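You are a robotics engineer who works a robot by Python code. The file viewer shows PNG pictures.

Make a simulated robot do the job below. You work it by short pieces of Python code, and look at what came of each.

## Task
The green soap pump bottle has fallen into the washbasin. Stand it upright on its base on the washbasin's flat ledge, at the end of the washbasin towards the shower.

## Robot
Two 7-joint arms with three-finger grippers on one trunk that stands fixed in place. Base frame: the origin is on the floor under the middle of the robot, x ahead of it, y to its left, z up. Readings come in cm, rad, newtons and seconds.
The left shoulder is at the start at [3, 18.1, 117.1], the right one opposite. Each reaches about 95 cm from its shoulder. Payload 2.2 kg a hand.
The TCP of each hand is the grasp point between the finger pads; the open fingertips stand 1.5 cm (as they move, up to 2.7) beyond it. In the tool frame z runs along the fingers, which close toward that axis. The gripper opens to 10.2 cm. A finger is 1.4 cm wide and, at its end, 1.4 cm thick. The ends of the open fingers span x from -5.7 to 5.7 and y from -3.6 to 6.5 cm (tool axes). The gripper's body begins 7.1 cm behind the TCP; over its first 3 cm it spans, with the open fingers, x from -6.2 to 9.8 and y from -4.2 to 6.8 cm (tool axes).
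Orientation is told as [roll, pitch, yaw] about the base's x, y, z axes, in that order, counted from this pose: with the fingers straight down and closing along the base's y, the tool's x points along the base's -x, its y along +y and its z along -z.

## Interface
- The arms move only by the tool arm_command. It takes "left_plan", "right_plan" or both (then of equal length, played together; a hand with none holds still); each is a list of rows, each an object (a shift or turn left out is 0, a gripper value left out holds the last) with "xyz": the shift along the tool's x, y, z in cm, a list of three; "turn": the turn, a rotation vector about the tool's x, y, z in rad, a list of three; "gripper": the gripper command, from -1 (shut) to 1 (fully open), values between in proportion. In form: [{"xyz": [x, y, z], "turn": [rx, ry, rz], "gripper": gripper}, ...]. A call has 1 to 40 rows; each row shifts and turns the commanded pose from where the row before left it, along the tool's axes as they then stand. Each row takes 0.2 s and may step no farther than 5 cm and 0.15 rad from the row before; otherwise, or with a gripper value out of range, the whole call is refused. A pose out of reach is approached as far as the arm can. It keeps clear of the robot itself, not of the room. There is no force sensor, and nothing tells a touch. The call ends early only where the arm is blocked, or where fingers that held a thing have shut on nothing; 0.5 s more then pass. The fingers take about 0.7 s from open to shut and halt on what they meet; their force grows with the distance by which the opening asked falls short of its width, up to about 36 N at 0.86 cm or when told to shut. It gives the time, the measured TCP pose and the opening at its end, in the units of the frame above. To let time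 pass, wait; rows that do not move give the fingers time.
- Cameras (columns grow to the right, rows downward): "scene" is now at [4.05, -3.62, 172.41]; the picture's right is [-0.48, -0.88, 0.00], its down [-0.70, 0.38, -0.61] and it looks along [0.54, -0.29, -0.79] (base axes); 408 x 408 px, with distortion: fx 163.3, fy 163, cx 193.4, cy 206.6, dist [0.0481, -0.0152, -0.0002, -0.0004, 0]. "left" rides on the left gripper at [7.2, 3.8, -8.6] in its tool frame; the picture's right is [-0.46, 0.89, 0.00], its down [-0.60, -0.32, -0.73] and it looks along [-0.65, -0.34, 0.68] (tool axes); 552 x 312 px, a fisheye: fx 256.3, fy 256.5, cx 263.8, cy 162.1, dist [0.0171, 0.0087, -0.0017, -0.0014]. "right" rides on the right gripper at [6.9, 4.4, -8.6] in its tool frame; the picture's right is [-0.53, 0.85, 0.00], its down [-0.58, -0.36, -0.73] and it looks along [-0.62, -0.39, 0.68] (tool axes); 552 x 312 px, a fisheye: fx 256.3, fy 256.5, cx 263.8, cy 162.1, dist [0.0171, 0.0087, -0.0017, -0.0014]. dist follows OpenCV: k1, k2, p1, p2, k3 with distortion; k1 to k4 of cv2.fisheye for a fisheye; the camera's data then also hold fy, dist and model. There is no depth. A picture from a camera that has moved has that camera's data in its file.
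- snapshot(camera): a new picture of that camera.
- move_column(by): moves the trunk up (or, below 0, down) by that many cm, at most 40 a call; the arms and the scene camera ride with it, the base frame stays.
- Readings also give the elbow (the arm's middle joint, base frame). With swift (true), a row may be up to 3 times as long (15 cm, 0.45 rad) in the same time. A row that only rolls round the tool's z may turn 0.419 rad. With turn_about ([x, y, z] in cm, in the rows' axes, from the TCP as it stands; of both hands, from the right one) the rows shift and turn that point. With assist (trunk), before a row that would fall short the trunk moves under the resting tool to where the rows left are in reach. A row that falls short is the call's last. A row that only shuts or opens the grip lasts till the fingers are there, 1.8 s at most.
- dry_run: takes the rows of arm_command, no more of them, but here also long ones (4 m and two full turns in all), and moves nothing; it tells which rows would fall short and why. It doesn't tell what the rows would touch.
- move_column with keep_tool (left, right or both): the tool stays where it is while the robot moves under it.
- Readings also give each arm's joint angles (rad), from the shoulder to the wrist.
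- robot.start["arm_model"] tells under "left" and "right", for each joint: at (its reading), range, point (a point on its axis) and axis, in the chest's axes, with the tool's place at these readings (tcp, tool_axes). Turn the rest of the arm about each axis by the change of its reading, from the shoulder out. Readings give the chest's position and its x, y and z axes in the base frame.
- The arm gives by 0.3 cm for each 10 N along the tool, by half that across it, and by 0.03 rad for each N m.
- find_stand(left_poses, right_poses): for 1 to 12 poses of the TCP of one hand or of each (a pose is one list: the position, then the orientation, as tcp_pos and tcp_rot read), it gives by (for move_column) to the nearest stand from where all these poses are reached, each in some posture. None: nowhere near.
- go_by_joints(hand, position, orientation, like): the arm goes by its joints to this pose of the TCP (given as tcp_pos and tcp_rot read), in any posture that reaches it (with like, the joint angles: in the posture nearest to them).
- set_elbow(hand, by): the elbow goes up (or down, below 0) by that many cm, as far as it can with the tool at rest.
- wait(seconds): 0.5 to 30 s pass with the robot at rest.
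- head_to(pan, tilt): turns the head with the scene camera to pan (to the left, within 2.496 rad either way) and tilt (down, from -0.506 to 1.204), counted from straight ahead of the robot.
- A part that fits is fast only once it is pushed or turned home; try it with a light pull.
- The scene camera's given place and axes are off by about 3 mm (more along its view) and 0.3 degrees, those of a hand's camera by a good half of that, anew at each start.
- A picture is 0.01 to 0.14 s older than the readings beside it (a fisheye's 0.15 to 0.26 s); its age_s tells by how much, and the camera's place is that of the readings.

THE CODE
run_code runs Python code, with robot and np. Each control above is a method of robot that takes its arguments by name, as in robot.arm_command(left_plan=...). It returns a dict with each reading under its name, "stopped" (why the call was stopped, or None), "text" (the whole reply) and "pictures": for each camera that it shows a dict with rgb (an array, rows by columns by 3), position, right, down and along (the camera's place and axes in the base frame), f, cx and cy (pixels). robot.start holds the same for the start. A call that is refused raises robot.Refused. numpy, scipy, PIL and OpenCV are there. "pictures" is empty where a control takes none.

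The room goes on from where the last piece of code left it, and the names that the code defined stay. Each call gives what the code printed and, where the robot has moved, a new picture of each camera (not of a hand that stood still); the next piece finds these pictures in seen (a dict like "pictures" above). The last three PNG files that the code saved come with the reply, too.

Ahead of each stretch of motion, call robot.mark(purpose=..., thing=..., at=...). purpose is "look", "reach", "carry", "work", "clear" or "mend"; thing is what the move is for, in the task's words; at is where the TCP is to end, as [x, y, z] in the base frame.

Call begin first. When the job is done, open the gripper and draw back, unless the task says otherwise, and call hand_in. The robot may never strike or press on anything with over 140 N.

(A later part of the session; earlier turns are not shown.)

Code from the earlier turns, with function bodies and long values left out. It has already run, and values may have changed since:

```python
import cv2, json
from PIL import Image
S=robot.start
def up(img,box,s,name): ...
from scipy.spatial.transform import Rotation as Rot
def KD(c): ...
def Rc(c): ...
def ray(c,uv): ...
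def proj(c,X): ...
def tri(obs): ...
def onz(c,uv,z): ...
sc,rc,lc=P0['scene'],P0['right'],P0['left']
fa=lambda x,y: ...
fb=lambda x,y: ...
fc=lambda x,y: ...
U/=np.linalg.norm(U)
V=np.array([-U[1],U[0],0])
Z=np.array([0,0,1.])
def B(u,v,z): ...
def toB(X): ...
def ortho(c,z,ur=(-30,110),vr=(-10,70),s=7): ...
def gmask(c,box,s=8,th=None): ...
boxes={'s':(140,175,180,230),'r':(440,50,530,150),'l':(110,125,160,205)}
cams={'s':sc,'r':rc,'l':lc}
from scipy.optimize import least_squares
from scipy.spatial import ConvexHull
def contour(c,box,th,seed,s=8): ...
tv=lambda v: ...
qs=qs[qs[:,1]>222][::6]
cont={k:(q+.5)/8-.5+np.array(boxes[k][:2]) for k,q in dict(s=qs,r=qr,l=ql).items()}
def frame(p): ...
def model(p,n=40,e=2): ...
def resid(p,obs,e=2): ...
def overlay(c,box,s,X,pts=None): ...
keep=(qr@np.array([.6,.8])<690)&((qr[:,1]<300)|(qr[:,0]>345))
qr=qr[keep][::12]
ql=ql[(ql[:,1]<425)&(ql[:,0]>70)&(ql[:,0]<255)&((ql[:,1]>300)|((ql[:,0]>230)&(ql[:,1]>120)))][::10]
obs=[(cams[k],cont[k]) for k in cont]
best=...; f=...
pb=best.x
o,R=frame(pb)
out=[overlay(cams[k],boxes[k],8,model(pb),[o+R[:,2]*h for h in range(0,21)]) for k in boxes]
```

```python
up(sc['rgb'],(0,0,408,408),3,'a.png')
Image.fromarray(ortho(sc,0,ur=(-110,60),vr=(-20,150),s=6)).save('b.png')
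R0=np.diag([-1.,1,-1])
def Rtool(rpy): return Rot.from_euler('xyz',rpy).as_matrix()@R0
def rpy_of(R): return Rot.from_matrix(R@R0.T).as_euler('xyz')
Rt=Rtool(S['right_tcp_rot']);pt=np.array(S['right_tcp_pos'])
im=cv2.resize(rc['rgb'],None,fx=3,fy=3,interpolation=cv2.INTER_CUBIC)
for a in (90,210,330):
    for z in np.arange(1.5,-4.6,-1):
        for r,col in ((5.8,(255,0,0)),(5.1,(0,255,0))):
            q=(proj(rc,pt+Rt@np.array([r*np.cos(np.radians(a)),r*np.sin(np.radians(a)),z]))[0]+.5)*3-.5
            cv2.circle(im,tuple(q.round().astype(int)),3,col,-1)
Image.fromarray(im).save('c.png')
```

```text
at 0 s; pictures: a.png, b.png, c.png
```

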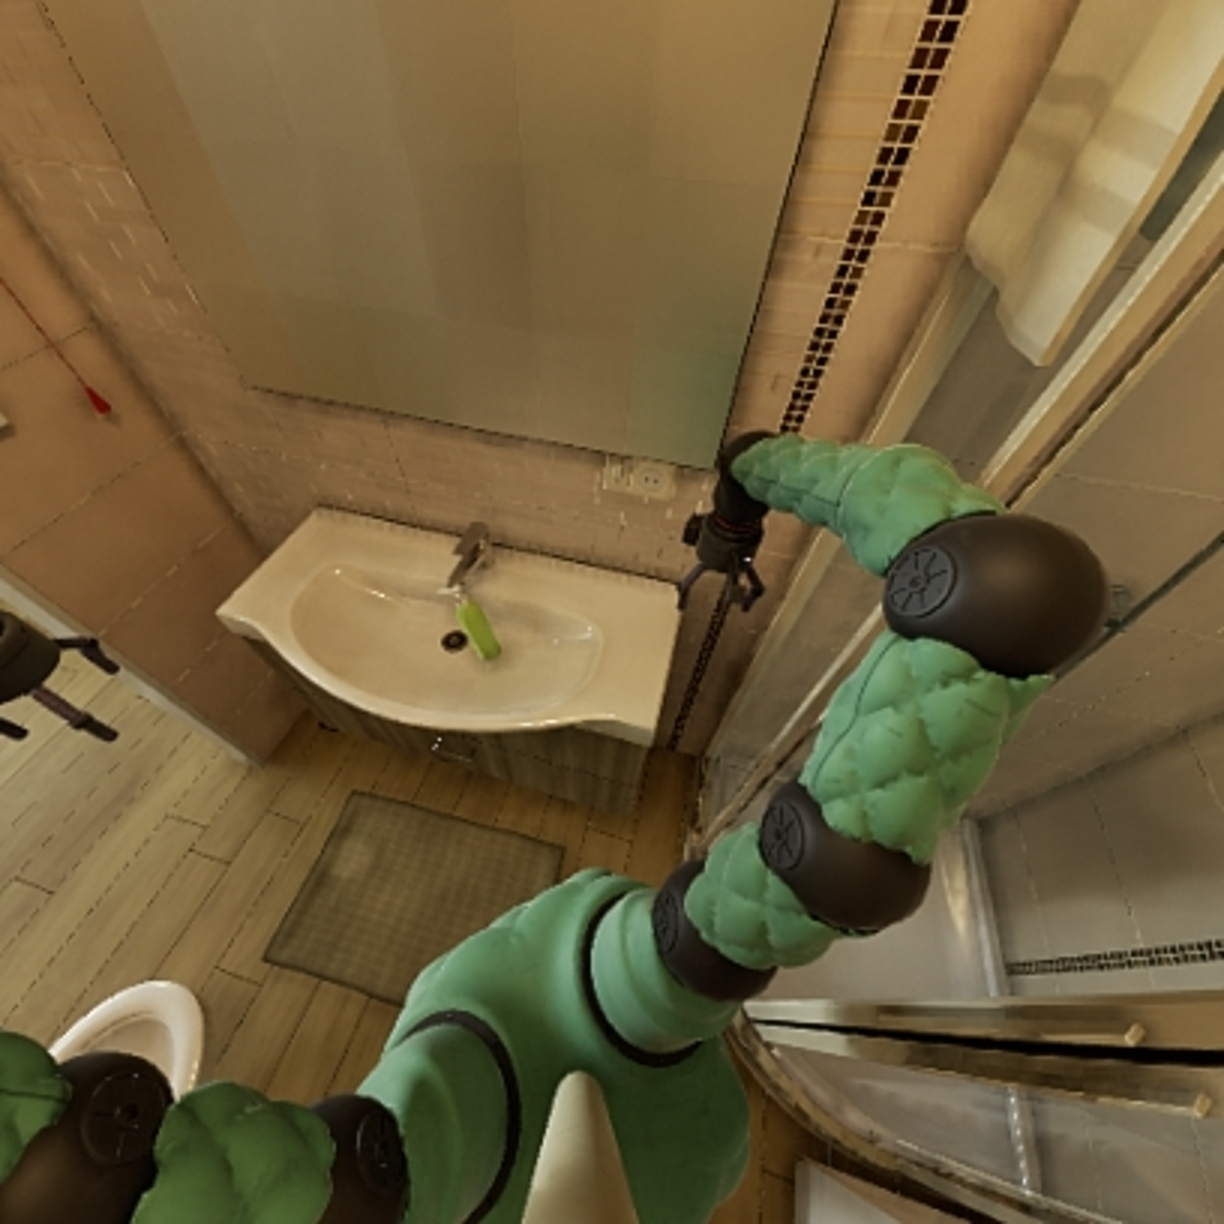

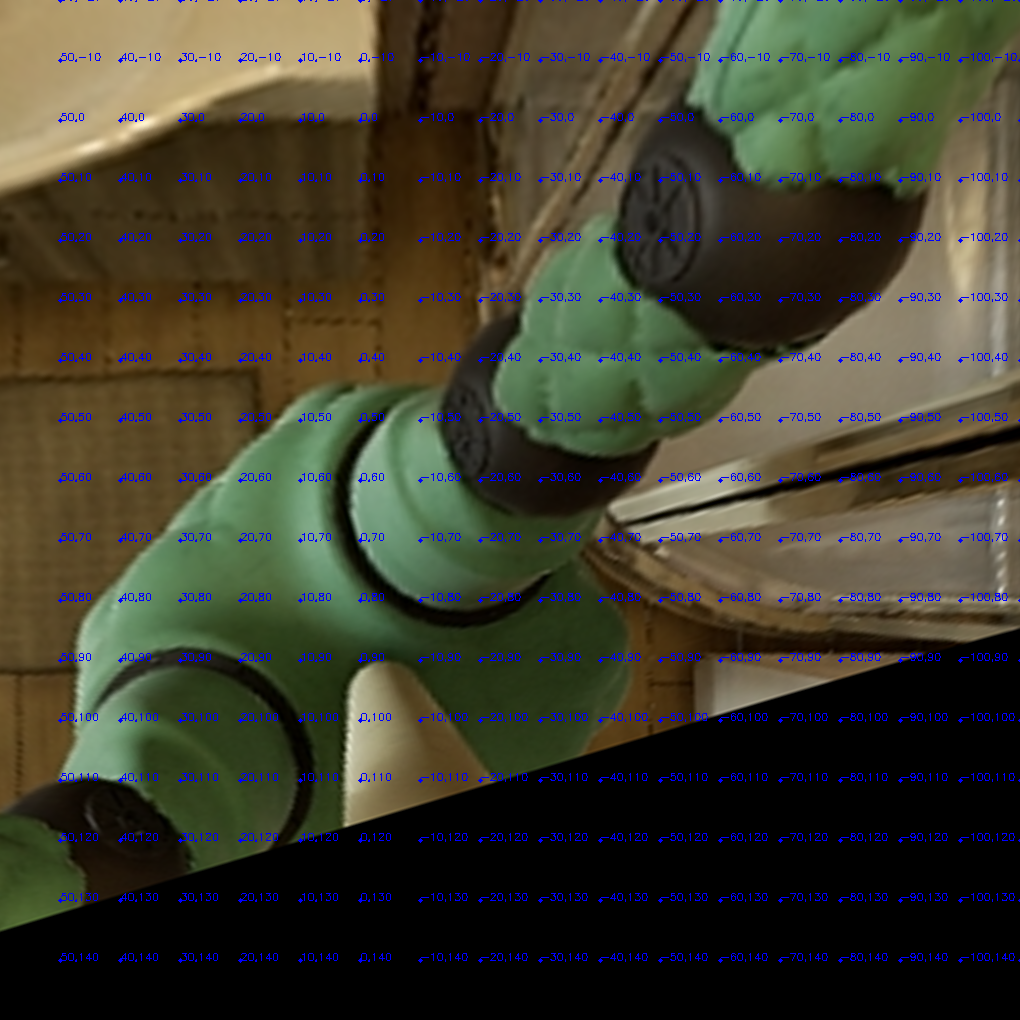

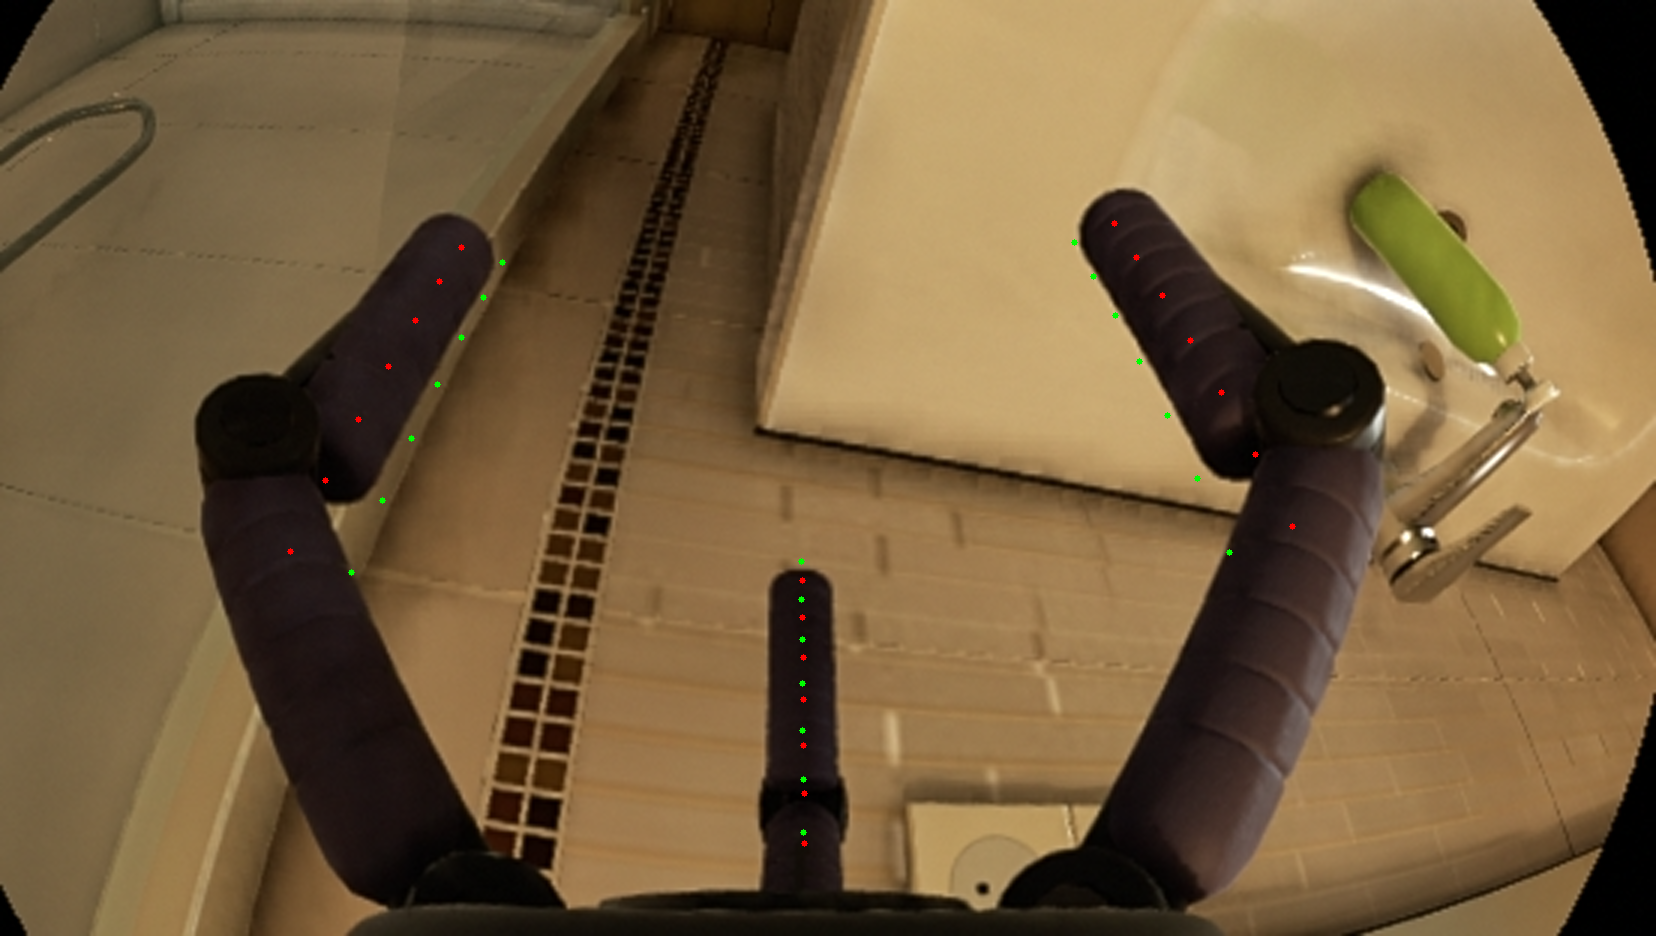

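```python
ga=lambda x,y:(135+(x+.5)/16-.5,165+(y+.5)/16-.5)
gb=lambda x,y:(435+(x+.5)/7-.5,45+(y+.5)/7-.5)
gc=lambda x,y:(105+(x+.5)/9-.5,125+(y+.5)/9-.5)
for n,ob in dict(overflow=[(rc,gb(298,526)),(lc,gc(474,460))],drain=[(sc,ga(265,780)),(lc,gc(520,168)),(rc,gb(328,225))],aer=[(rc,gb(475,640)),(sc,ga(270,480))],pump=[(rc,gb(540,612)),(lc,gc(238,625)),(sc,ga(275,498))]).items():
    X,r=tri(ob);print(n,toB(X),r)
AM=S['arm_model']['right'];Cp=np.array(S['chest position']);Ca=np.array(S['chest axes']).T
def fk(q):
    R=np.eye(3);t=np.zeros(3);pts=[]
    for i in range(7):
        p=np.array(AM['point'][i]);a=np.array(AM['axis'][i]);pts.append(R@p+t)
        Q=Rot.from_rotvec(a/np.linalg.norm(a)*(q[i]-AM['at'][i])).as_matrix()
        t=t+R@(p-Q@p);R=R@Q
    return Ca@(R@np.array(AM['tcp'])+t)+Cp,Ca@R@np.array(AM['tool_axes']).T,np.array(pts)@Ca.T+Cp
lo,hi=np.array(AM['range']).T
def ik(p,R,q0):
    def r(q):
        a,b,_=fk(q);return np.r_[a-p,30*Rot.from_matrix(b@R.T).as_rotvec(),.05*(q-q0)]
    f=least_squares(r,np.clip(q0,lo+1e-3,hi-1e-3),bounds=(lo,hi));return f.x,np.linalg.norm(f.fun[:6])
def graspframe(o,a,az,alpha,upang,h,side=1.1,deep=.2):
    d=np.cos(np.radians(az))*U+np.sin(np.radians(az))*V
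    z0=d-Z*(d@a)/a[2];z0/=np.linalg.norm(z0);s=np.cross(z0,a);al=np.radians(alpha)
    z=np.cos(al)*z0-np.sin(al)*a;upv=np.sin(al)*z0+np.cos(al)*a
    R=np.c_[upv,s,z]@Rot.from_euler('z',-upang,degrees=True).as_matrix()
    return o+a*h-s*side+z*deep,R
ob,Rb=frame(pb);ab=Rb[:,2]
q0=np.array(S['right_joint angles'])
def interp(p0,Ra,p1,Rb_,t): return p0+(p1-p0)*t,Ra@Rot.from_rotvec(Rot.from_matrix(Ra.T@Rb_).as_rotvec()*t).as_matrix()
for upang in (120,300):
    pg,Rg=graspframe(ob,ab,-60,15,upang,7.2)
    pp,Rp=graspframe(B(7,15,88.5),Z,-70,15,upang,7.2)
    way=[(pt,Rt),(pg-Rg[:,2]*11,Rg),(pg,Rg),(pp+[0,0,4]+U*32+V*10,Rp),(pp,Rp),(pp-Rp[:,2]*10+Z*3,Rp)]
    q=q0.copy();print(upang,Rot.from_matrix(Rt.T@Rg).magnitude())
    for A,Bb in zip(way,way[1:]):
        for t in np.linspace(.1,1,10):
            q,e=ik(*interp(*A,*Bb,t),q)
            if abs(t-.5)<1e-6 or t==1: print(q,round(e,2),'elbow',toB(fk(q)[2][3]).round(0),'wrist',toB(fk(q)[2][5]).round(0))
```

```text
overflow [48.432 15.942 84.187] [array([0. , 0.1]), array([-0. , -0.1])]
drain [48.172 23.786 78.443] [array([-0.1,  0.9]), array([-0.6, -0.6]), array([0.2, 3.4])]
aer [47.098 18.482 93.312] [array([-0. ,  1.2]), array([0. , 0.4])]
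pump [44.819 21.221 95.669] [array([0.4, 0.9]), array([0.6, 0.9]), array([0.3, 0.7])]
120 1.4942023959781663
[ 0.213 -0.268  0.99   1.631 -0.848  0.261  0.983] 0.0 elbow [-12.  53. 144.] wrist [  9.  36. 122.]
[-0.197  0.261  1.658  0.637 -2.096  0.774  3.002] 1.34 elbow [  5.  55. 126.] wrist [ 30.  49. 103.]
[-0.117  0.461  1.658  0.366 -2.17   0.698  3.002] 0.11 elbow [  6.  54. 122.] wrist [31. 45. 99.]
[-0.058  0.704  1.476  0.256 -2.197  0.64   2.978] 0.0 elbow [  9.  52. 118.] wrist [33. 41. 96.]
[-0.136  0.522  1.658  0.16  -2.098  0.746  3.002] 1.58 elbow [  7.  55. 120.] wrist [ 34.  43. 102.]
[-0.226  0.395  1.658  0.204 -1.983  0.89   3.002] 4.24 elbow [  7.  56. 124.] wrist [ 36.  45. 108.]
[ 0.039 -0.115  1.658  0.778 -2.096  0.704  3.002] 9.21 elbow [ -3.  53. 131.] wrist [ 22.  38. 111.]
[ 0.384 -0.396  1.658  0.975 -2.25   0.417  3.002] 12.23 elbow [-10.  54. 134.] wrist [  6.  31. 113.]
[ 0.351 -0.711  1.658  1.297 -2.235  0.437  3.002] 12.05 elbow [-13.  59. 137.] wrist [  4.  37. 116.]
[ 0.318 -1.069  1.658  1.619 -2.221  0.438  3.002] 11.01 elbow [-17.  66. 138.] wrist [  1.  44. 119.]
300 2.1735680762114744
[-0.017  0.108  0.611  1.811 -1.448  0.769  0.216] 0.0 elbow [ -5.  50. 146.] wrist [ 18.  40. 121.]
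[-0.184  0.624  0.846  1.42  -2.374  0.986  0.252] 0.0 elbow [ 11.  49. 131.] wrist [ 29.  50. 102.]
[-0.116  0.761  0.784  1.273 -2.416  0.921  0.21 ] 0.0 elbow [ 12.  47. 128.] wrist [31. 45. 99.]
[-0.058  0.914  0.702  1.116 -2.437  0.843  0.158] 0.0 elbow [ 13.  45. 124.] wrist [33. 41. 96.]
[-0.121  0.745  0.775  1.221 -2.428  1.004  0.322] 0.0 elbow [ 12.  47. 129.] wrist [ 33.  44. 101.]
[-0.191  0.606  0.816  1.296 -2.377  1.149  0.44 ] 0.0 elbow [ 11.  49. 133.] wrist [ 33.  46. 106.]
[ 0.144  0.339  0.933  1.568 -2.761  1.186  0.619] 0.0 elbow [  0.  44. 134.] wrist [ 17.  41. 104.]
[ 0.433 -0.267  1.658  1.131 -2.862  0.841  0.551] 4.88 elbow [ -9.  52. 132.] wrist [  5.  37. 104.]
[ 0.415 -0.496  1.658  1.398 -2.862  0.882  0.562] 4.6 elbow [-11.  55. 135.] wrist [  4.  41. 107.]
[ 0.398 -0.75   1.658  1.65  -2.862  0.882  0.563] 4.13 elbow [-14.  60. 137.] wrist [  1.  46. 109.]
at 0 s; pictures: none, as the robot has not moved
```

```python
upang=60
pg,Rg=graspframe(ob,ab,-62,14,upang,7.2)
pp,Rp=graspframe(B(7,16.5,88.5),Z,-72,14,upang,7.2)
ppre=pg-Rg[:,2]*11
qpre,e=ik(ppre,Rg,np.array([-.18,.7,.6,1.6,.75,-.95,1.2]));print(qpre,e,ppre,toB(ppre))
for t in np.linspace(0,1,9):
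    p,R,J=fk(q0+(qpre-q0)*t);print(toB(p).round(1),'elbow',toB(J[3]).round(0),'wrist',toB(J[5]).round(0))
way=[(ppre,Rg),(pg,Rg),(pp+[0,0,3]+U*28+V*9,Rp),(pp,Rp),(pp-Rp[:,2]*10+Z*3,Rp)]
q=qpre.copy()
for A,Bb in zip(way,way[1:]):
    for t in np.linspace(.1,1,10):
        q,e=ik(*interp(*A,*Bb,t),q)
        if abs(t-.5)<1e-6 or t==1: print(q,round(e,2),'j3',toB(fk(q)[2][2]).round(0),'elbow',toB(fk(q)[2][3]).round(0),'wrist',toB(fk(q)[2][5]).round(1))
print(robot.find_stand(right_poses=[[*map(float,p),*map(float,rpy_of(R))] for p,R in way])['text'])
```

```text
[-0.201  0.763  0.639  1.547  0.773 -1.068  1.346] 2.8086725906141073e-05 [ 63.077 -10.26   89.777] [37.958 32.119 89.777]
[ -4.5  23.4 114.4] elbow [-17.  53. 150.] wrist [ -5.  23. 137.]
[  6.   21.1 110.3] elbow [-14.  50. 148.] wrist [  1.  23. 133.]
[ 15.9  20.3 107.1] elbow [-11.  47. 146.] wrist [  7.  24. 128.]
[ 24.5  20.6 104.2] elbow [ -7.  45. 144.] wrist [ 13.  26. 123.]
[ 31.2  21.8 101.4] elbow [ -3.  44. 142.] wrist [ 18.  29. 119.]
[36.  23.6 98.5] elbow [  1.  44. 140.] wrist [ 23.  34. 114.]
[38.7 25.9 95.3] elbow [  5.  44. 137.] wrist [ 26.  39. 109.]
[39.2 28.8 92.3] elbow [ 10.  46. 134.] wrist [ 29.  44. 105.]
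[38.  32.1 89.8] elbow [ 13.  48. 131.] wrist [ 30.  50. 101.]
[-0.128  0.882  0.583  1.405  0.727 -0.999  1.298] 0.0 j3 [ -2.  57. 129.] elbow [ 14.  46. 128.] wrist [31.7 45.9 98.3]
[-0.067  1.017  0.512  1.25   0.701 -0.918  1.242] 0.0 j3 [ -1.  56. 127.] elbow [ 14.  44. 124.] wrist [33.7 41.5 95.6]
[-0.107  0.828  0.598  1.405  0.682 -1.105  1.44 ] 0.0 j3 [ -3.  57. 129.] elbow [ 13.  45. 129.] wrist [31.2 44.3 99.9]
[-0.156  0.664  0.654  1.532  0.716 -1.271  1.593] 0.0 j3 [ -4.  59. 132.] elbow [ 11.  47. 134.] wrist [ 29.3  46.7 104.2]
[ 0.159  0.464  0.732  1.758  0.377 -1.32   1.714] 0.0 j3 [ -9.  58. 132.] elbow [  1.  42. 134.] wrist [ 15.3  42.2 102.7]
[ 0.555  0.354  0.728  1.857 -0.032 -1.293  1.79 ] 0.0 j3 [-13.  59. 132.] elbow [ -9.  40. 134.] wrist [  1.3  37.7 101.2]
[ 0.545  0.222  0.764  2.021 -0.022 -1.362  1.786] 0.0 j3 [-14.  61. 134.] elbow [-11.  42. 137.] wrist [ -0.2  42.4 103.9]
[ 0.532  0.093  0.787  2.187 -0.008 -1.421  1.784] 0.0 j3 [-14.  63. 134.] elbow [-12.  45. 140.] wrist [ -1.7  47.  106.6]
by: 0.0
at 0 s; pictures: scene
```

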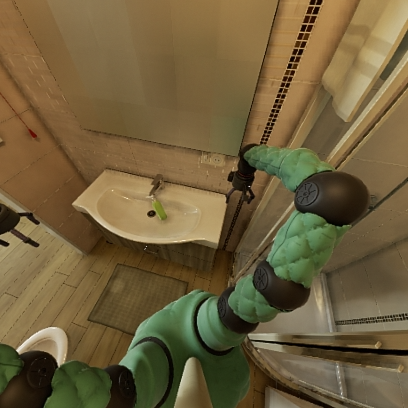

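```python
def handpts():
    P=[]
    for a in np.radians((90,210,330)):
        for r,z in [(5.8,1.5),(5.8,0),(5.8,-1.5),(6.3,-3),(5,-5),(3.5,-7)]: P.append([r*np.cos(a),r*np.sin(a),z,.9])
    for z in (-10,-14,-18,-23): P.append([0,0,z,4.6])
    P.append([6.9,4.4,-10,3.2])
    return np.array(P)
HP=handpts()
OBS=np.array([[*(ob+ab*h),2.7 if h<14 else 1.4] for h in range(1,20)]+[[*B(47.7,v,95-(19-v)*.2),1.7] for v in range(6,20)]+[[*B(47.7,v,100),1.7] for v in range(4,16)]+[[*B(48.5,21.8,94.4),.8]])
def clear(p,R):
    H=HP[:,:3]@R.T+p
    return (np.linalg.norm(H[:,None]-OBS[None,:,:3],axis=2)-HP[:,3:4]-OBS[None,:,3]).min(),(H[:,2]-HP[:,3]).min()
for w in [(33,36,93),(32,37,95),(30,36,95),(34,39,94)]:
    qq,e=ik(B(*w),Rg,qpre)
    cl=np.array([clear(*fk(q0+(qq-q0)*t)[:2]) for t in np.linspace(0,1,30)])
    print(w,qq,cl.min(0))
```

```text
(33, 36, 93) [-0.246  0.588  0.703  1.759  0.785 -1.144  1.421] [ 6.734 87.765]
(32, 37, 95) [-0.275  0.524  0.701  1.826  0.814 -1.147  1.42 ] [ 8.49  89.765]
(30, 36, 95) [-0.224  0.488  0.71   1.868  0.757 -1.155  1.435] [ 9.28  89.765]
(34, 39, 94) [-0.337  0.585  0.705  1.773  0.873 -1.159  1.425] [ 7.813 88.765]
at 0 s; pictures: none, as the robot has not moved
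```

```python
w1=B(33,35.5,94.5)
qq,e=ik(w1,Rg,qpre)
L=lambda v:[float(x) for x in v]
def show(r):
    print({k:r[k] for k in ('stopped','clock','right_tcp_pos','right_tcp_rot','right_width','right_joint angles','right_elbow','chest position') if k in r})
    print('basin coords',toB(r['right_tcp_pos']),'elbow',toB(r['right_elbow']))
robot.mark(purpose='reach',thing='green soap pump bottle',at=L(pg))
r=robot.go_by_joints(hand='right',position=L(w1),orientation=L(rpy_of(Rg)),like=L(qq))
print(qq);show(r);print(r['text'])
```

```text
[-0.248  0.554  0.686  1.78   0.797 -1.124  1.397]
{'stopped': None, 'clock': 4.5, 'right_tcp_pos': [57.31, -11.29, 94.59], 'right_tcp_rot': [1.041, 0.236, -2.066], 'right_width': 9.97, 'right_joint angles': [-0.25, 0.529, 0.721, 1.77, 0.796, -1.121, 1.4], 'right_elbow': [30.56, -18.24, 136.63], 'chest position': [0.48, 0.07, 117.2]}
basin coords [33.143 35.454 94.59 ] elbow [  9.272  49.384 136.63 ]
clock: 4.5
left_tcp_pos: [55.87, 34.29, 120.5]
left_tcp_rot: [0.001, 0.003, -0.001]
left_width: 9.99
left_joint angles: [0.113, 0.45, -0.103, 1.415, -0.356, 1.349, -0.038]
left_elbow: [20.69, 31.37, 147.86]
right_tcp_pos: [57.31, -11.29, 94.59]
right_tcp_rot: [1.041, 0.236, -2.066]
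right_width: 9.97
right_joint angles: [-0.25, 0.529, 0.721, 1.77, 0.796, -1.121, 1.4]
right_elbow: [30.56, -18.24, 136.63]
trunk travel left (down, up): [-25.5, 28.5]
chest position: [0.48, 0.07, 117.2]
chest axes: [[1.0, 0.0, -0.0032], [0.0, 1.0, -0.0009], [0.0032, 0.0009, 1.0]]
head pan, tilt: [-0.496, 0.909]
at 4 s; pictures: scene, right
```

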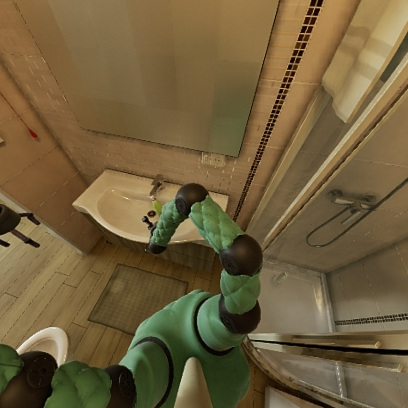

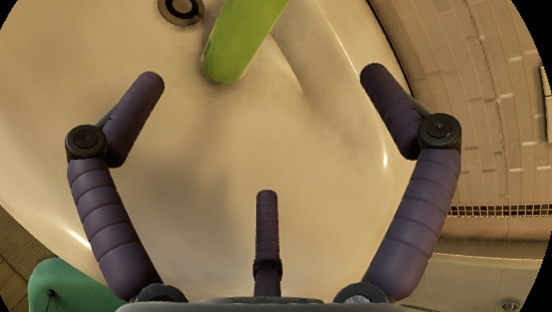

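```python
r1=seen['right'];s1=seen['scene']
bx=(140,0,320,110)
Image.fromarray(overlay(r1,bx,7,model(pb),[ob+ab*h for h in range(0,21)]+[B(48.3,23.3,78.5)])).save('a.png')
up(r1['rgb'],bx,7,'b.png')
im,g=gmask(r1,bx,8);Image.fromarray(np.clip((g+0.15)/0.25*255,0,255).astype(np.uint8)).save('c.png')
```

```text
at 4 s; pictures: a.png, b.png, c.png
```

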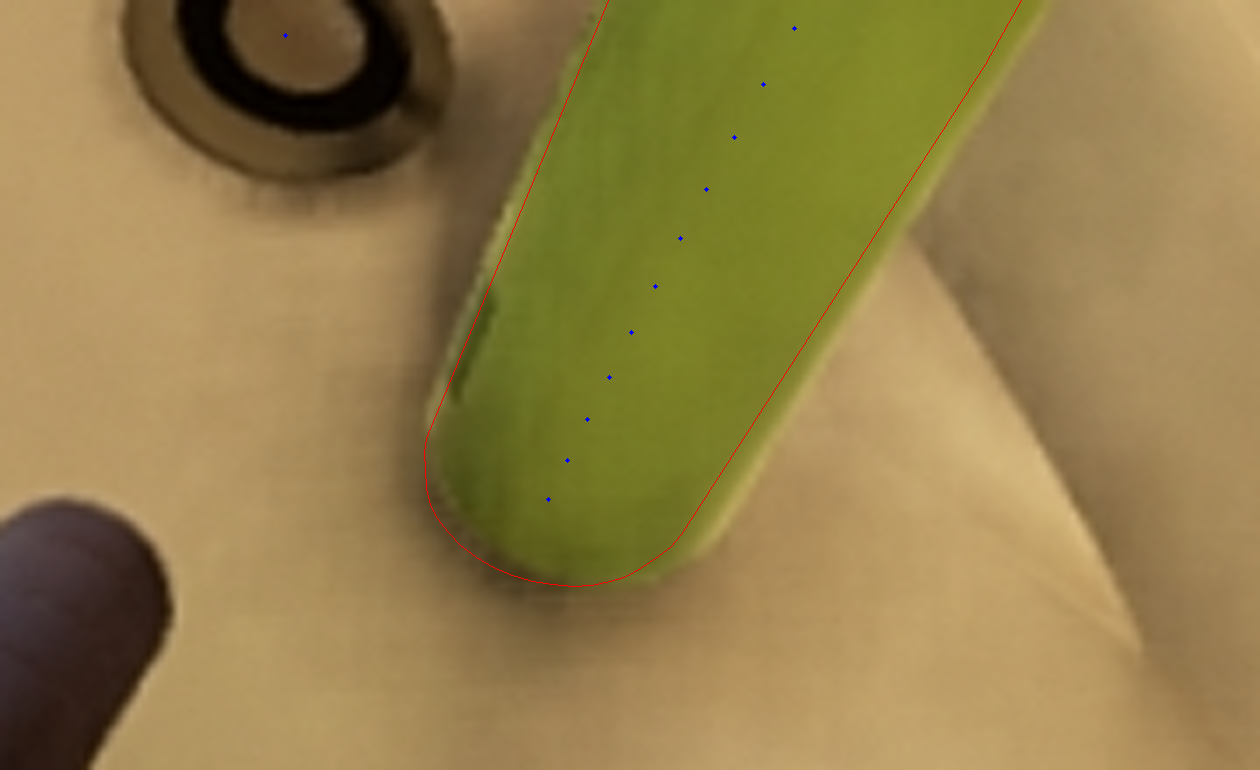

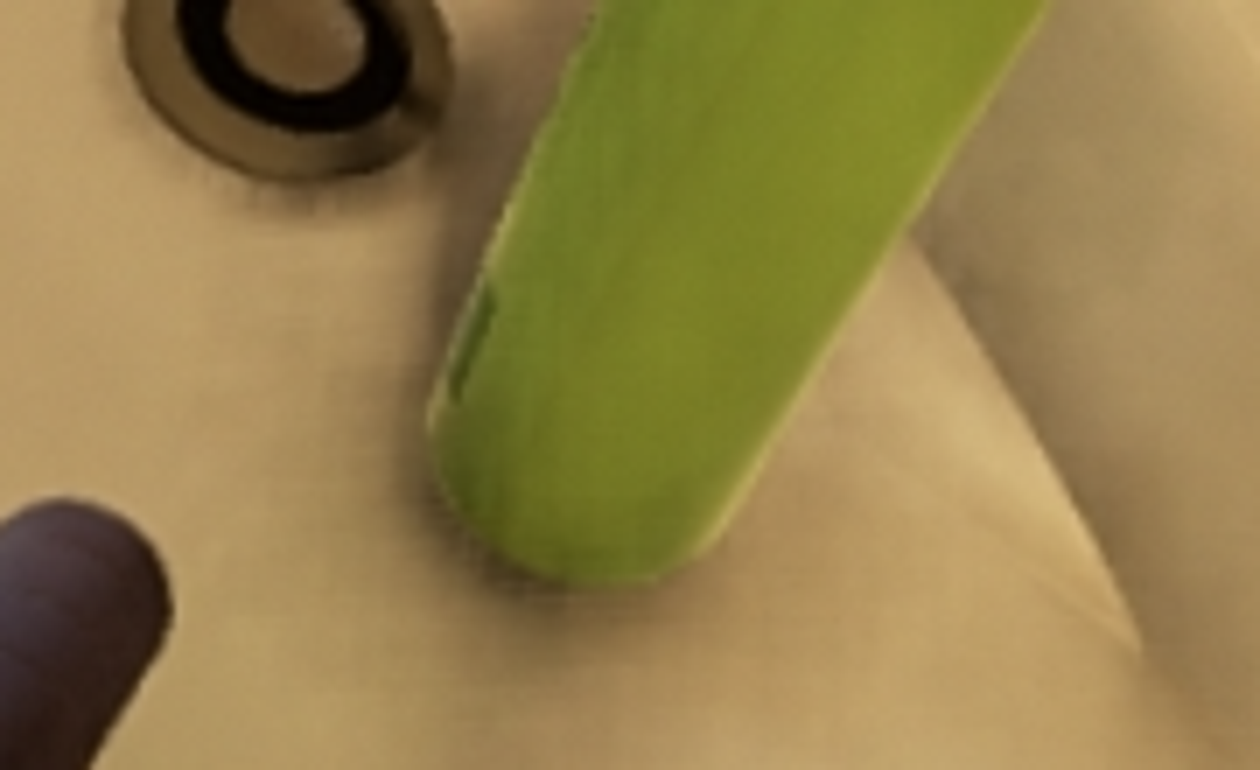

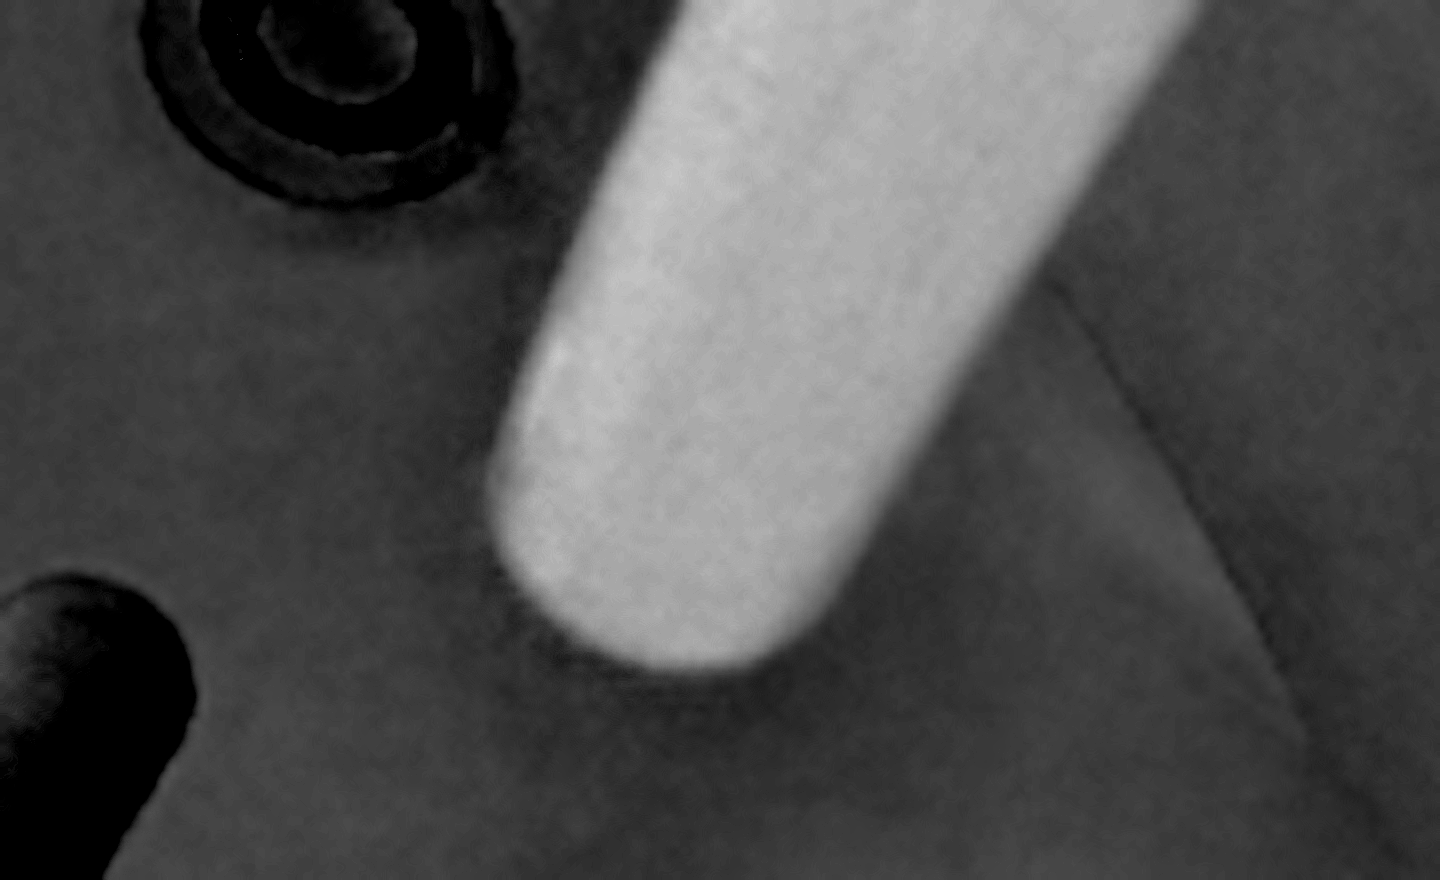

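```python
q1=contour(r1,bx,tv(100),(800,300));q1=q1[q1[:,1]>16][::14];c1=(q1+.5)/8-.5+np.array(bx[:2])
qr=contour(rc,boxes['r'],tv(100),(300,300));qr=qr[(qr@np.array([.6,.8])<690)&((qr[:,1]<300)|(qr[:,0]>350))][::12];cr=(qr+.5)/8-.5+np.array(boxes['r'][:2])
ql=contour(lc,boxes['l'],tv(135),(170,330));ql=ql[(ql[:,1]<425)&(ql[:,0]>70)&(ql[:,0]<255)&((ql[:,1]>300)|((ql[:,0]>230)&(ql[:,1]>120)))][::14];cl_=(ql+.5)/8-.5+np.array(boxes['l'][:2])
obs=[(r1,c1),(rc,cr),(lc,cl_),(sc,cont['s'][::4])]
for ph in (0,.8,1.6,2.4):
    p=pb.copy();p[5]=ph+.01
    f=least_squares(resid,p,args=(obs,),loss='soft_l1',f_scale=.5,diff_step=1e-4);print(f.x,f.cost)
pe=f.x
ex=lambda x:np.r_[x[:5],0,x[5],x[5],x[6:]]
f=least_squares(lambda x:resid(ex(x),obs),np.r_[pb[:5],2.7,15,.95],loss='soft_l1',f_scale=.5,diff_step=1e-4);print(f.x,f.cost)
pb2=ex(f.x);ob,Rb=frame(pb2);ab=Rb[:,2]
Image.fromarray(overlay(r1,bx,7,model(pb2),[ob+ab*h for h in range(0,21)])).save('a.png')
out=[overlay(cams[k],boxes[k],8,model(pb2),[ob+ab*h for h in range(0,21)]) for k in boxes]
Image.fromarray(np.hstack([np.pad(i,((0,800-i.shape[0]),(0,0),(0,0))) for i in out])).save('b.png')
```

```text
[38.64  23.765 78.482  0.353 -0.126  0.249  2.739  2.738 14.399  0.96 ] 23.900983311255256
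[38.515 23.833 78.334  0.362 -0.134  0.895  2.825  2.505 14.748  0.946] 20.50029283698087
[38.634 23.764 78.482  0.355 -0.128  1.511  2.771  2.73  14.49   0.958] 23.92566486093105
[38.516 23.833 78.337  0.362 -0.135  2.463  2.51   2.823 14.718  0.946] 20.52317806438098
[38.648 23.759 78.465  0.353 -0.125  2.737 14.444  0.961] 23.965582480942047
at 4 s; pictures: a.png, b.png
```

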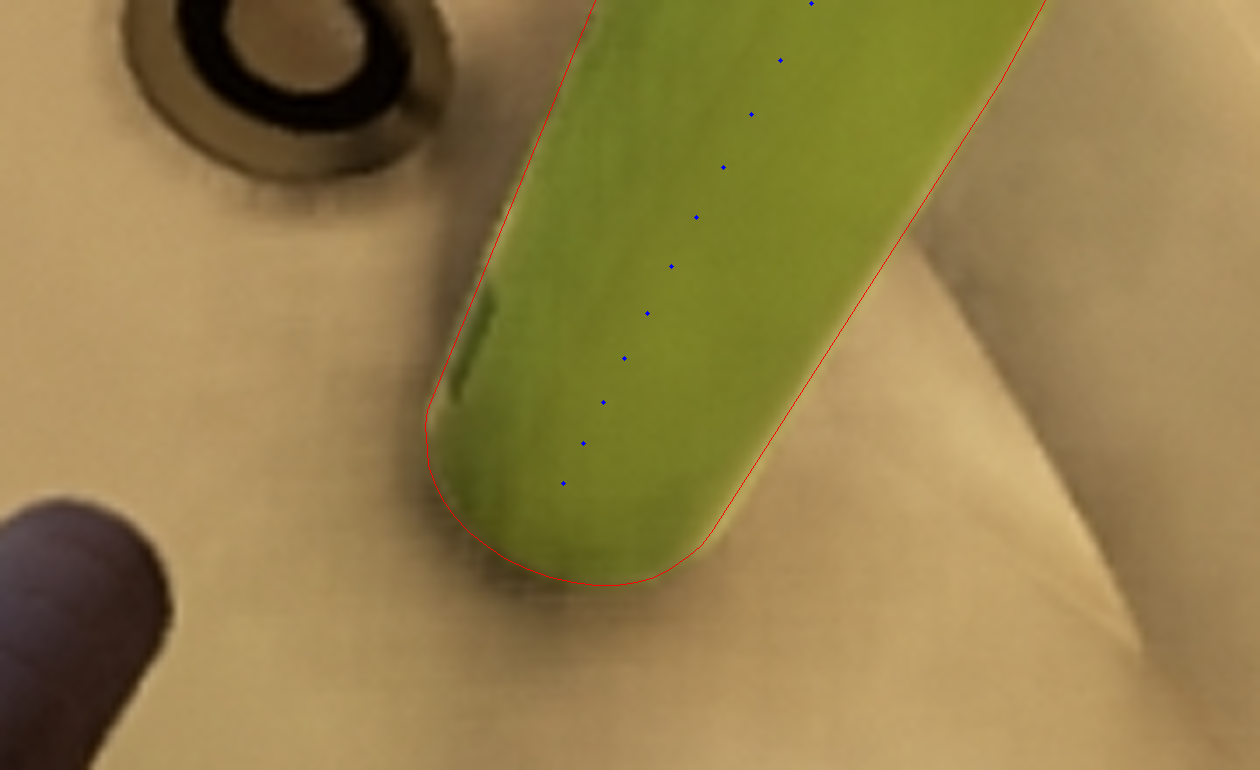

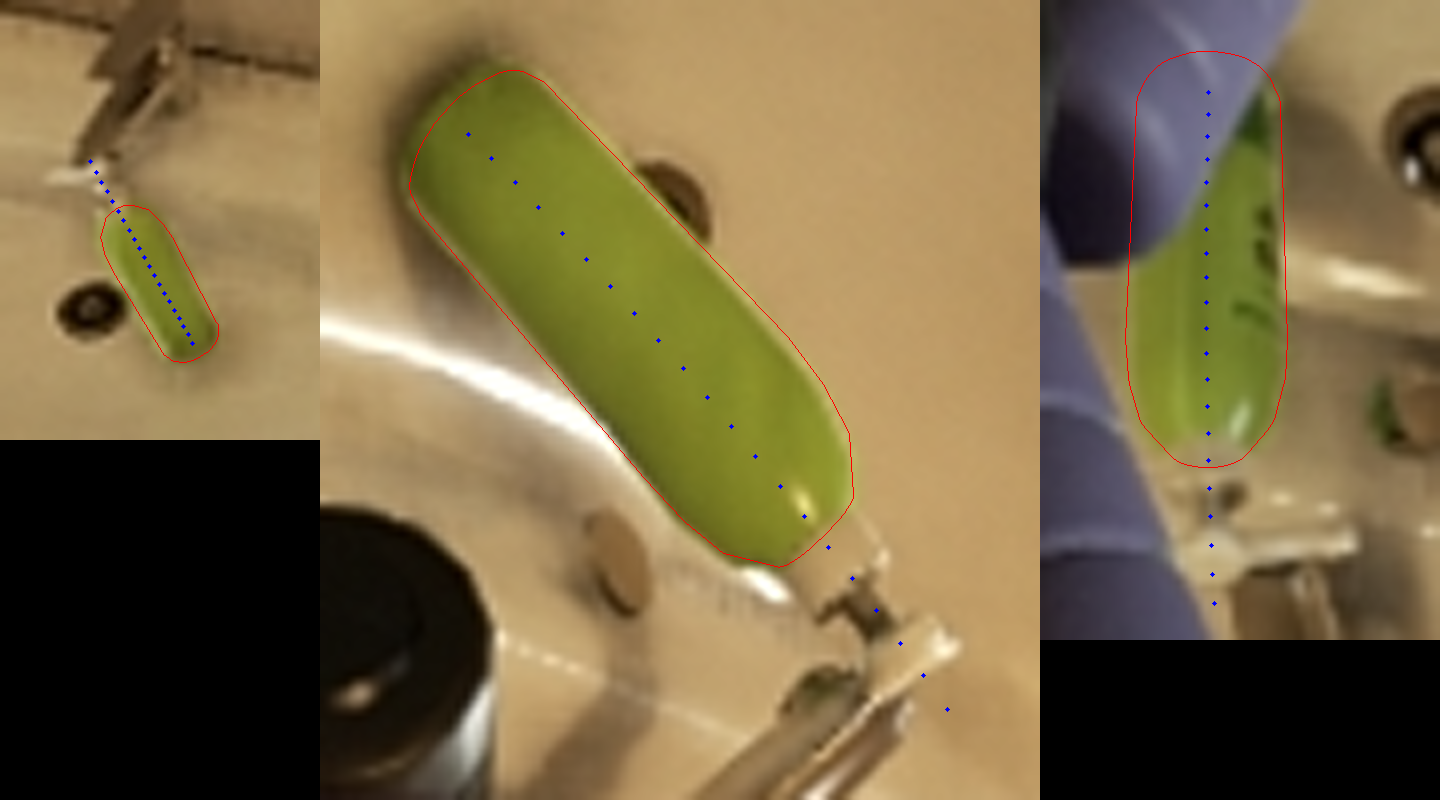

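```python
def pose(r): return np.array(r['right_tcp_pos'],float),Rtool(r['right_tcp_rot'])
def rows_from(p,R,poses,grip=None):
    out=[]
    for i,(p1,R1) in enumerate(poses):
        row={'xyz':L(R.T@(p1-p)),'turn':L(Rot.from_matrix(R.T@R1).as_rotvec())}
        if grip is not None and grip[i] is not None: row['gripper']=float(grip[i])
        out.append(row);p,R=p1,R1
    return out
ease=lambda t:t*t*(3-2*t)
def bez(P,t):
    P=[np.array(x,float) for x in P]
    while len(P)>1:P=[a+(b-a)*t for a,b in zip(P,P[1:])]
    return P[0]
pg,Rg=graspframe(ob,ab,-62,13,60,6.9,side=-1.3,deep=.3)
print('bottle pt in tool',Rg.T@(ob+ab*6.9-pg),'single finger dir',np.cos(np.radians(330)),np.sin(np.radians(330)))
print(toB(HP[:,:3]@Rg.T+pg).round(1))
p,R=pose(r);w2=pg-Rg[:,2]*5.5
poses=[(bez([p,pg-Rg[:,2]*9.5,w2],ease(t)),interp(p,R,w2,Rg,ease(t))[1]) for t in np.linspace(0,1,8)[1:]]
print([round(clear(*x)[0],1) for x in poses])
rows=rows_from(p,R,poses)
print(robot.dry_run(right_plan=rows)['text'])
robot.mark(purpose='reach',thing='green soap pump bottle',at=L(pg))
r=robot.arm_command(right_plan=rows);show(r);print(w2,rpy_of(Rg))
```

```text
bottle pt in tool [ 1.126 -0.65  -0.3  ] single finger dir 0.8660254037844384 -0.5000000000000004
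[[40.2 17.8 89.3]
 [39.7 19.  90. ]
 [39.1 20.2 90.7]
 [38.6 21.2 91.9]
 [37.9 23.5 91.7]
 [37.2 25.8 91.4]
 [36.  20.9 80.8]
 [35.4 22.1 81.5]
 [34.9 23.3 82.2]
 [33.9 24.5 82.6]
 [34.2 26.1 84.3]
 [34.7 27.7 86.2]
 [45.3 23.8 83.1]
 [44.8 25.  83.8]
 [44.2 26.2 84.5]
 [44.1 27.7 85.1]
 [42.3 28.6 86.3]
 [40.3 29.5 87.6]
 [36.3 30.1 89.8]
 [34.8 33.3 91.7]
 [33.4 36.5 93.5]
 [31.5 40.5 95.9]
 [42.5 29.8 95.1]]
[np.float64(11.0), np.float64(8.9), np.float64(6.3), np.float64(4.0), np.float64(2.4), np.float64(1.6), np.float64(1.3)]
every row is in reach
{'stopped': None, 'clock': 6.4, 'right_tcp_pos': [66.95, -14.42, 87.52], 'right_tcp_rot': [1.07, 0.227, -2.055], 'right_width': 9.97, 'right_joint angles': [-0.082, 0.813, 0.646, 1.433, 0.651, -1.03, 1.325], 'right_elbow': [35.38, -19.68, 128.7], 'chest position': [0.53, 0.06, 117.2]}
basin coords [37.773 26.438 87.52 ] elbow [ 11.675  44.965 128.7  ]
[ 67.057 -14.287  87.669] [ 1.067  0.231 -2.056]
at 6 s; pictures: scene, right
```

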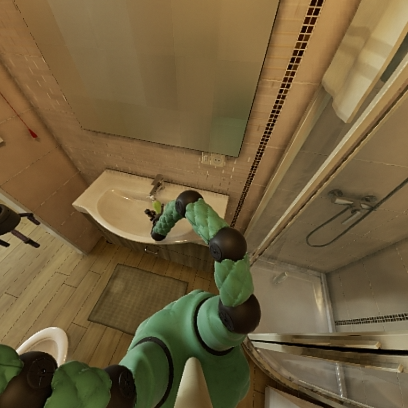

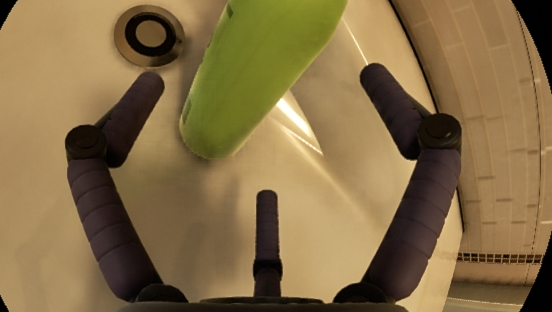

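```python
r2=seen['right'];bx2=(160,0,380,180)
q2=contour(r2,bx2,tv(100),(800,500));q2=q2[q2[:,1]>16][::22];c2=(q2+.5)/8-.5+np.array(bx2[:2])
obs=[(r2,c2),(r1,c1),(rc,cr),(lc,cl_),(sc,cont['s'][::4])]
for ph in (0,.8):
    p=pb2.copy();p[5]=ph+.01;p[6]+=.2
    f=least_squares(resid,p,args=(obs,),loss='soft_l1',f_scale=.5,diff_step=1e-4);print(f.x,f.cost)
pe=f.x
f=least_squares(lambda x:resid(ex(x),obs),np.r_[pb2[:5],2.7,15,.95],loss='soft_l1',f_scale=.5,diff_step=1e-4);print(f.x,f.cost)
pb3=ex(f.x)
Image.fromarray(overlay(r2,(100,0,400,220),4,model(pb3),HP[[0,1,2,6,7,8,12,13,14],:3]@Rg.T+pg)).save('a.png')
Image.fromarray(overlay(r2,(100,0,400,220),4,model(pe))).save('b.png')
print(toB(tri([(r2,(150,33)),(r1,(182,4))])[0]))
```

```text
[38.824 23.252 78.039  0.33  -0.077  0.16   2.702  2.676 14.957  1.008] 438.16321524446033
[38.623 23.594 78.148  0.347 -0.11   0.835  2.797  2.356 14.942  0.977] 430.44709373398604
[38.832 23.229 78.035  0.329 -0.076  2.702 14.947  1.008] 438.1447444811572
[48.651 22.545 77.825]
at 6 s; pictures: a.png, b.png
```

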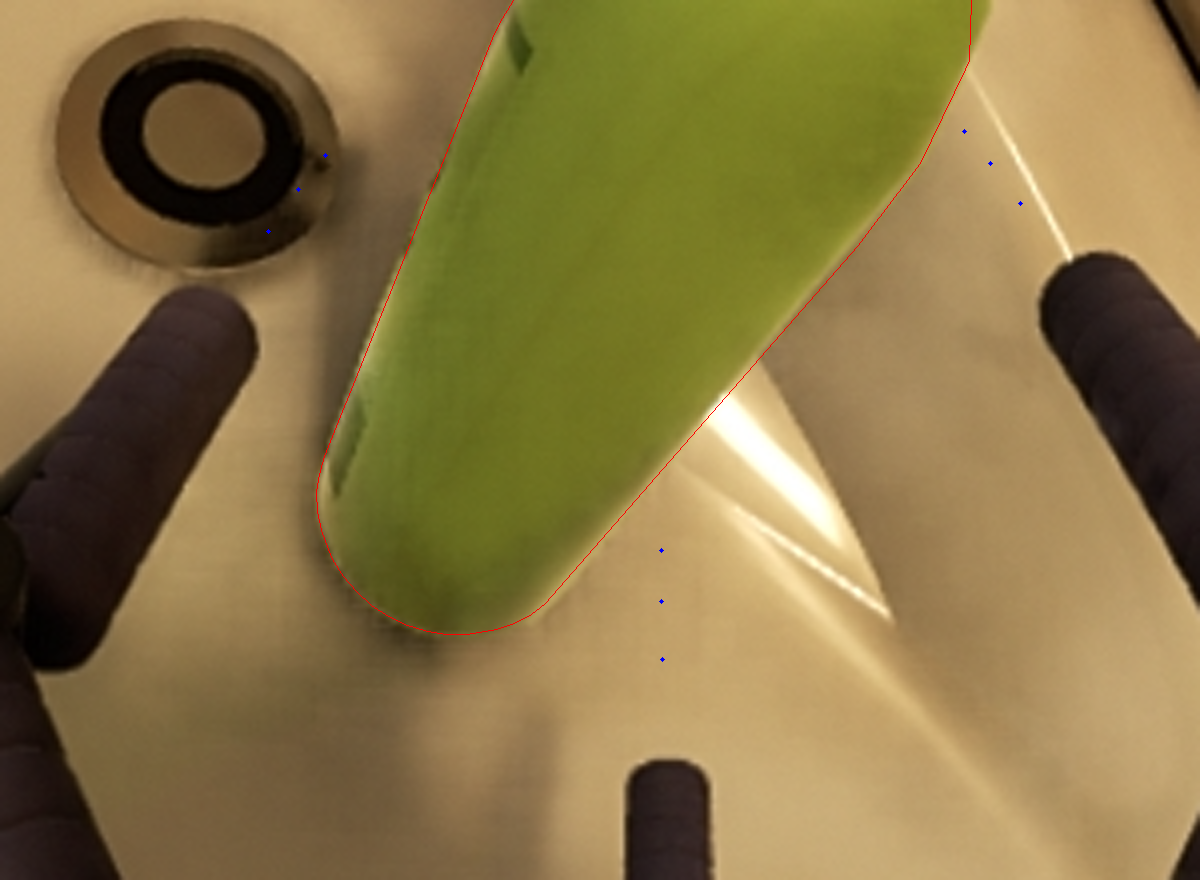

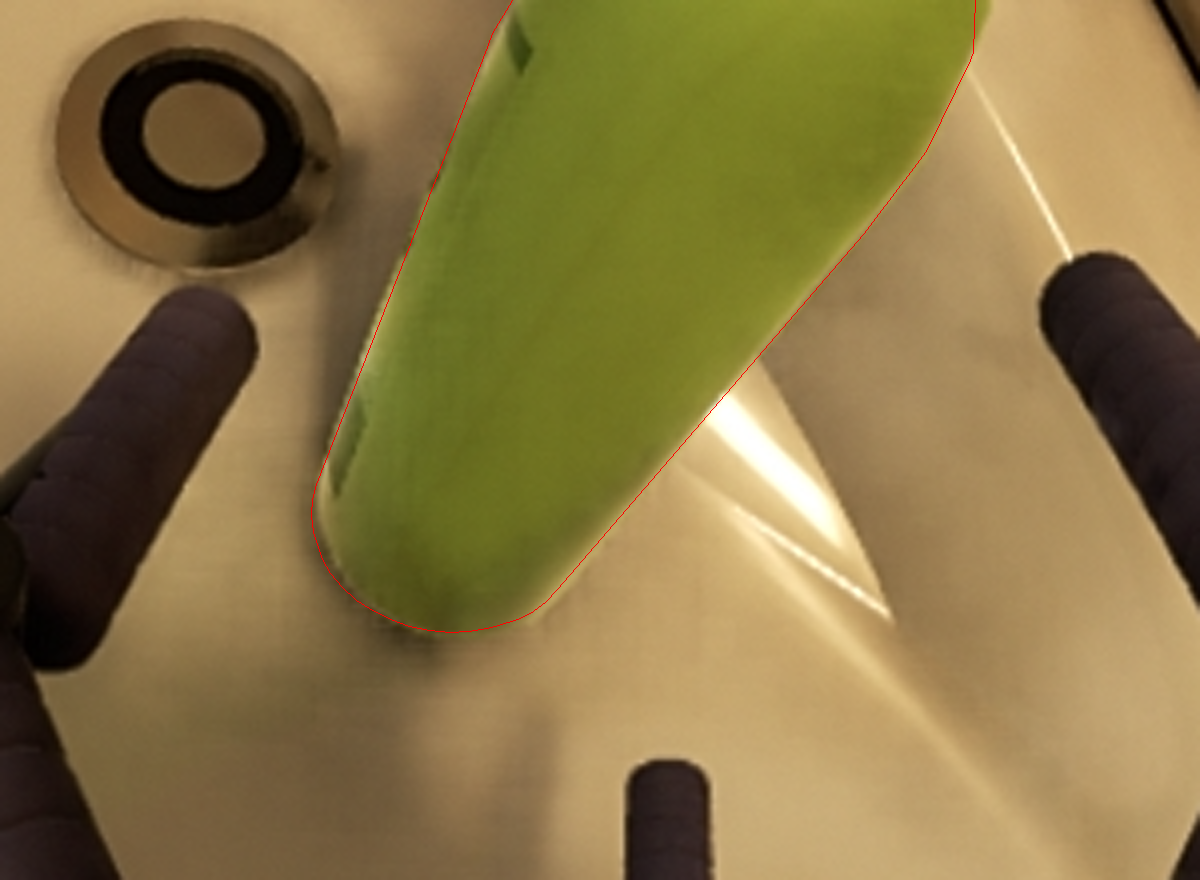

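```python
r=robot.snapshot(camera='right');r2=r['pictures']['right'];print(r['text'])
q2=contour(r2,bx2,tv(100),(800,500));q2=q2[q2[:,1]>16][::22];c2=(q2+.5)/8-.5+np.array(bx2[:2])
c2=c2[(abs(resid(pb3,[(r2,c2)]))<1.6)&(c2[:,1]>25)]
obs=[(r2,c2),(r1,c1),(rc,cr),(rc,cr),(lc,cl_),(sc,cont['s'][::4])]
f=least_squares(resid,pe,args=(obs,),loss='soft_l1',f_scale=.5,diff_step=1e-4);print(f.x,f.cost);pe=f.x
f=least_squares(lambda x:resid(ex(x),obs),np.r_[pb2[:5],2.7,15,.95],loss='soft_l1',f_scale=.5,diff_step=1e-4);print(f.x,f.cost)
pb3=ex(f.x)
G=Rg@Rot.from_euler('z',60,degrees=True).as_matrix()
for P in (pb2,pb3,pe):
    o,R=frame(P);print([ (G.T@(o+R[:,2]*h-pg)).round(2) for h in (3,7,11)])
```

```text
taken
[38.524 23.79  78.137  0.358 -0.131  0.853  2.868  2.253 14.997  0.953] 63.9737831246244
[38.746 23.55  78.249  0.349 -0.11   2.714 14.782  0.982] 86.6930295378949
[array([-3.8 , -1.3 ,  0.58]), array([ 0.1 , -1.3 , -0.32]), array([ 3.99, -1.3 , -1.22])]
[array([-3.89, -1.34,  0.84]), array([-0.  , -1.36, -0.11]), array([ 3.88, -1.37, -1.06])]
[array([-4.14, -1.29,  0.68]), array([-0.23, -1.3 , -0.19]), array([ 3.67, -1.3 , -1.07])]
at 6 s; pictures: none, as the robot has not moved
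```

```python
ob,Rb=frame(pb3);ab=Rb[:,2]
p,R=np.array([66.95,-14.42,87.52]),Rtool([1.07,0.227,-2.055])
pg2=pg+Rg[:,2]*.15
poses=[interp(p,R,pg2,Rg,ease(t)) for t in np.linspace(0,1,6)[1:]]
rows=rows_from(p,R,poses)+[{'gripper':0.0}]
robot.mark(purpose='reach',thing='green soap pump bottle',at=L(pg2))
r=robot.arm_command(right_plan=rows);show(r);print(pg2)
rg=r
```

```text
{'stopped': None, 'clock': 8.6, 'right_tcp_pos': [71.74, -16.12, 85.1], 'right_tcp_rot': [1.067, 0.229, -2.057], 'right_width': 7.19, 'right_joint angles': [-0.024, 0.946, 0.574, 1.269, 0.628, -0.935, 1.269], 'right_elbow': [37.13, -20.07, 125.23], 'chest position': [0.53, 0.07, 117.2]}
basin coords [39.971 21.856 85.1  ] elbow [ 12.641  43.454 125.23 ]
[ 71.724 -16.043  85.012]
at 9 s; pictures: scene, right
```

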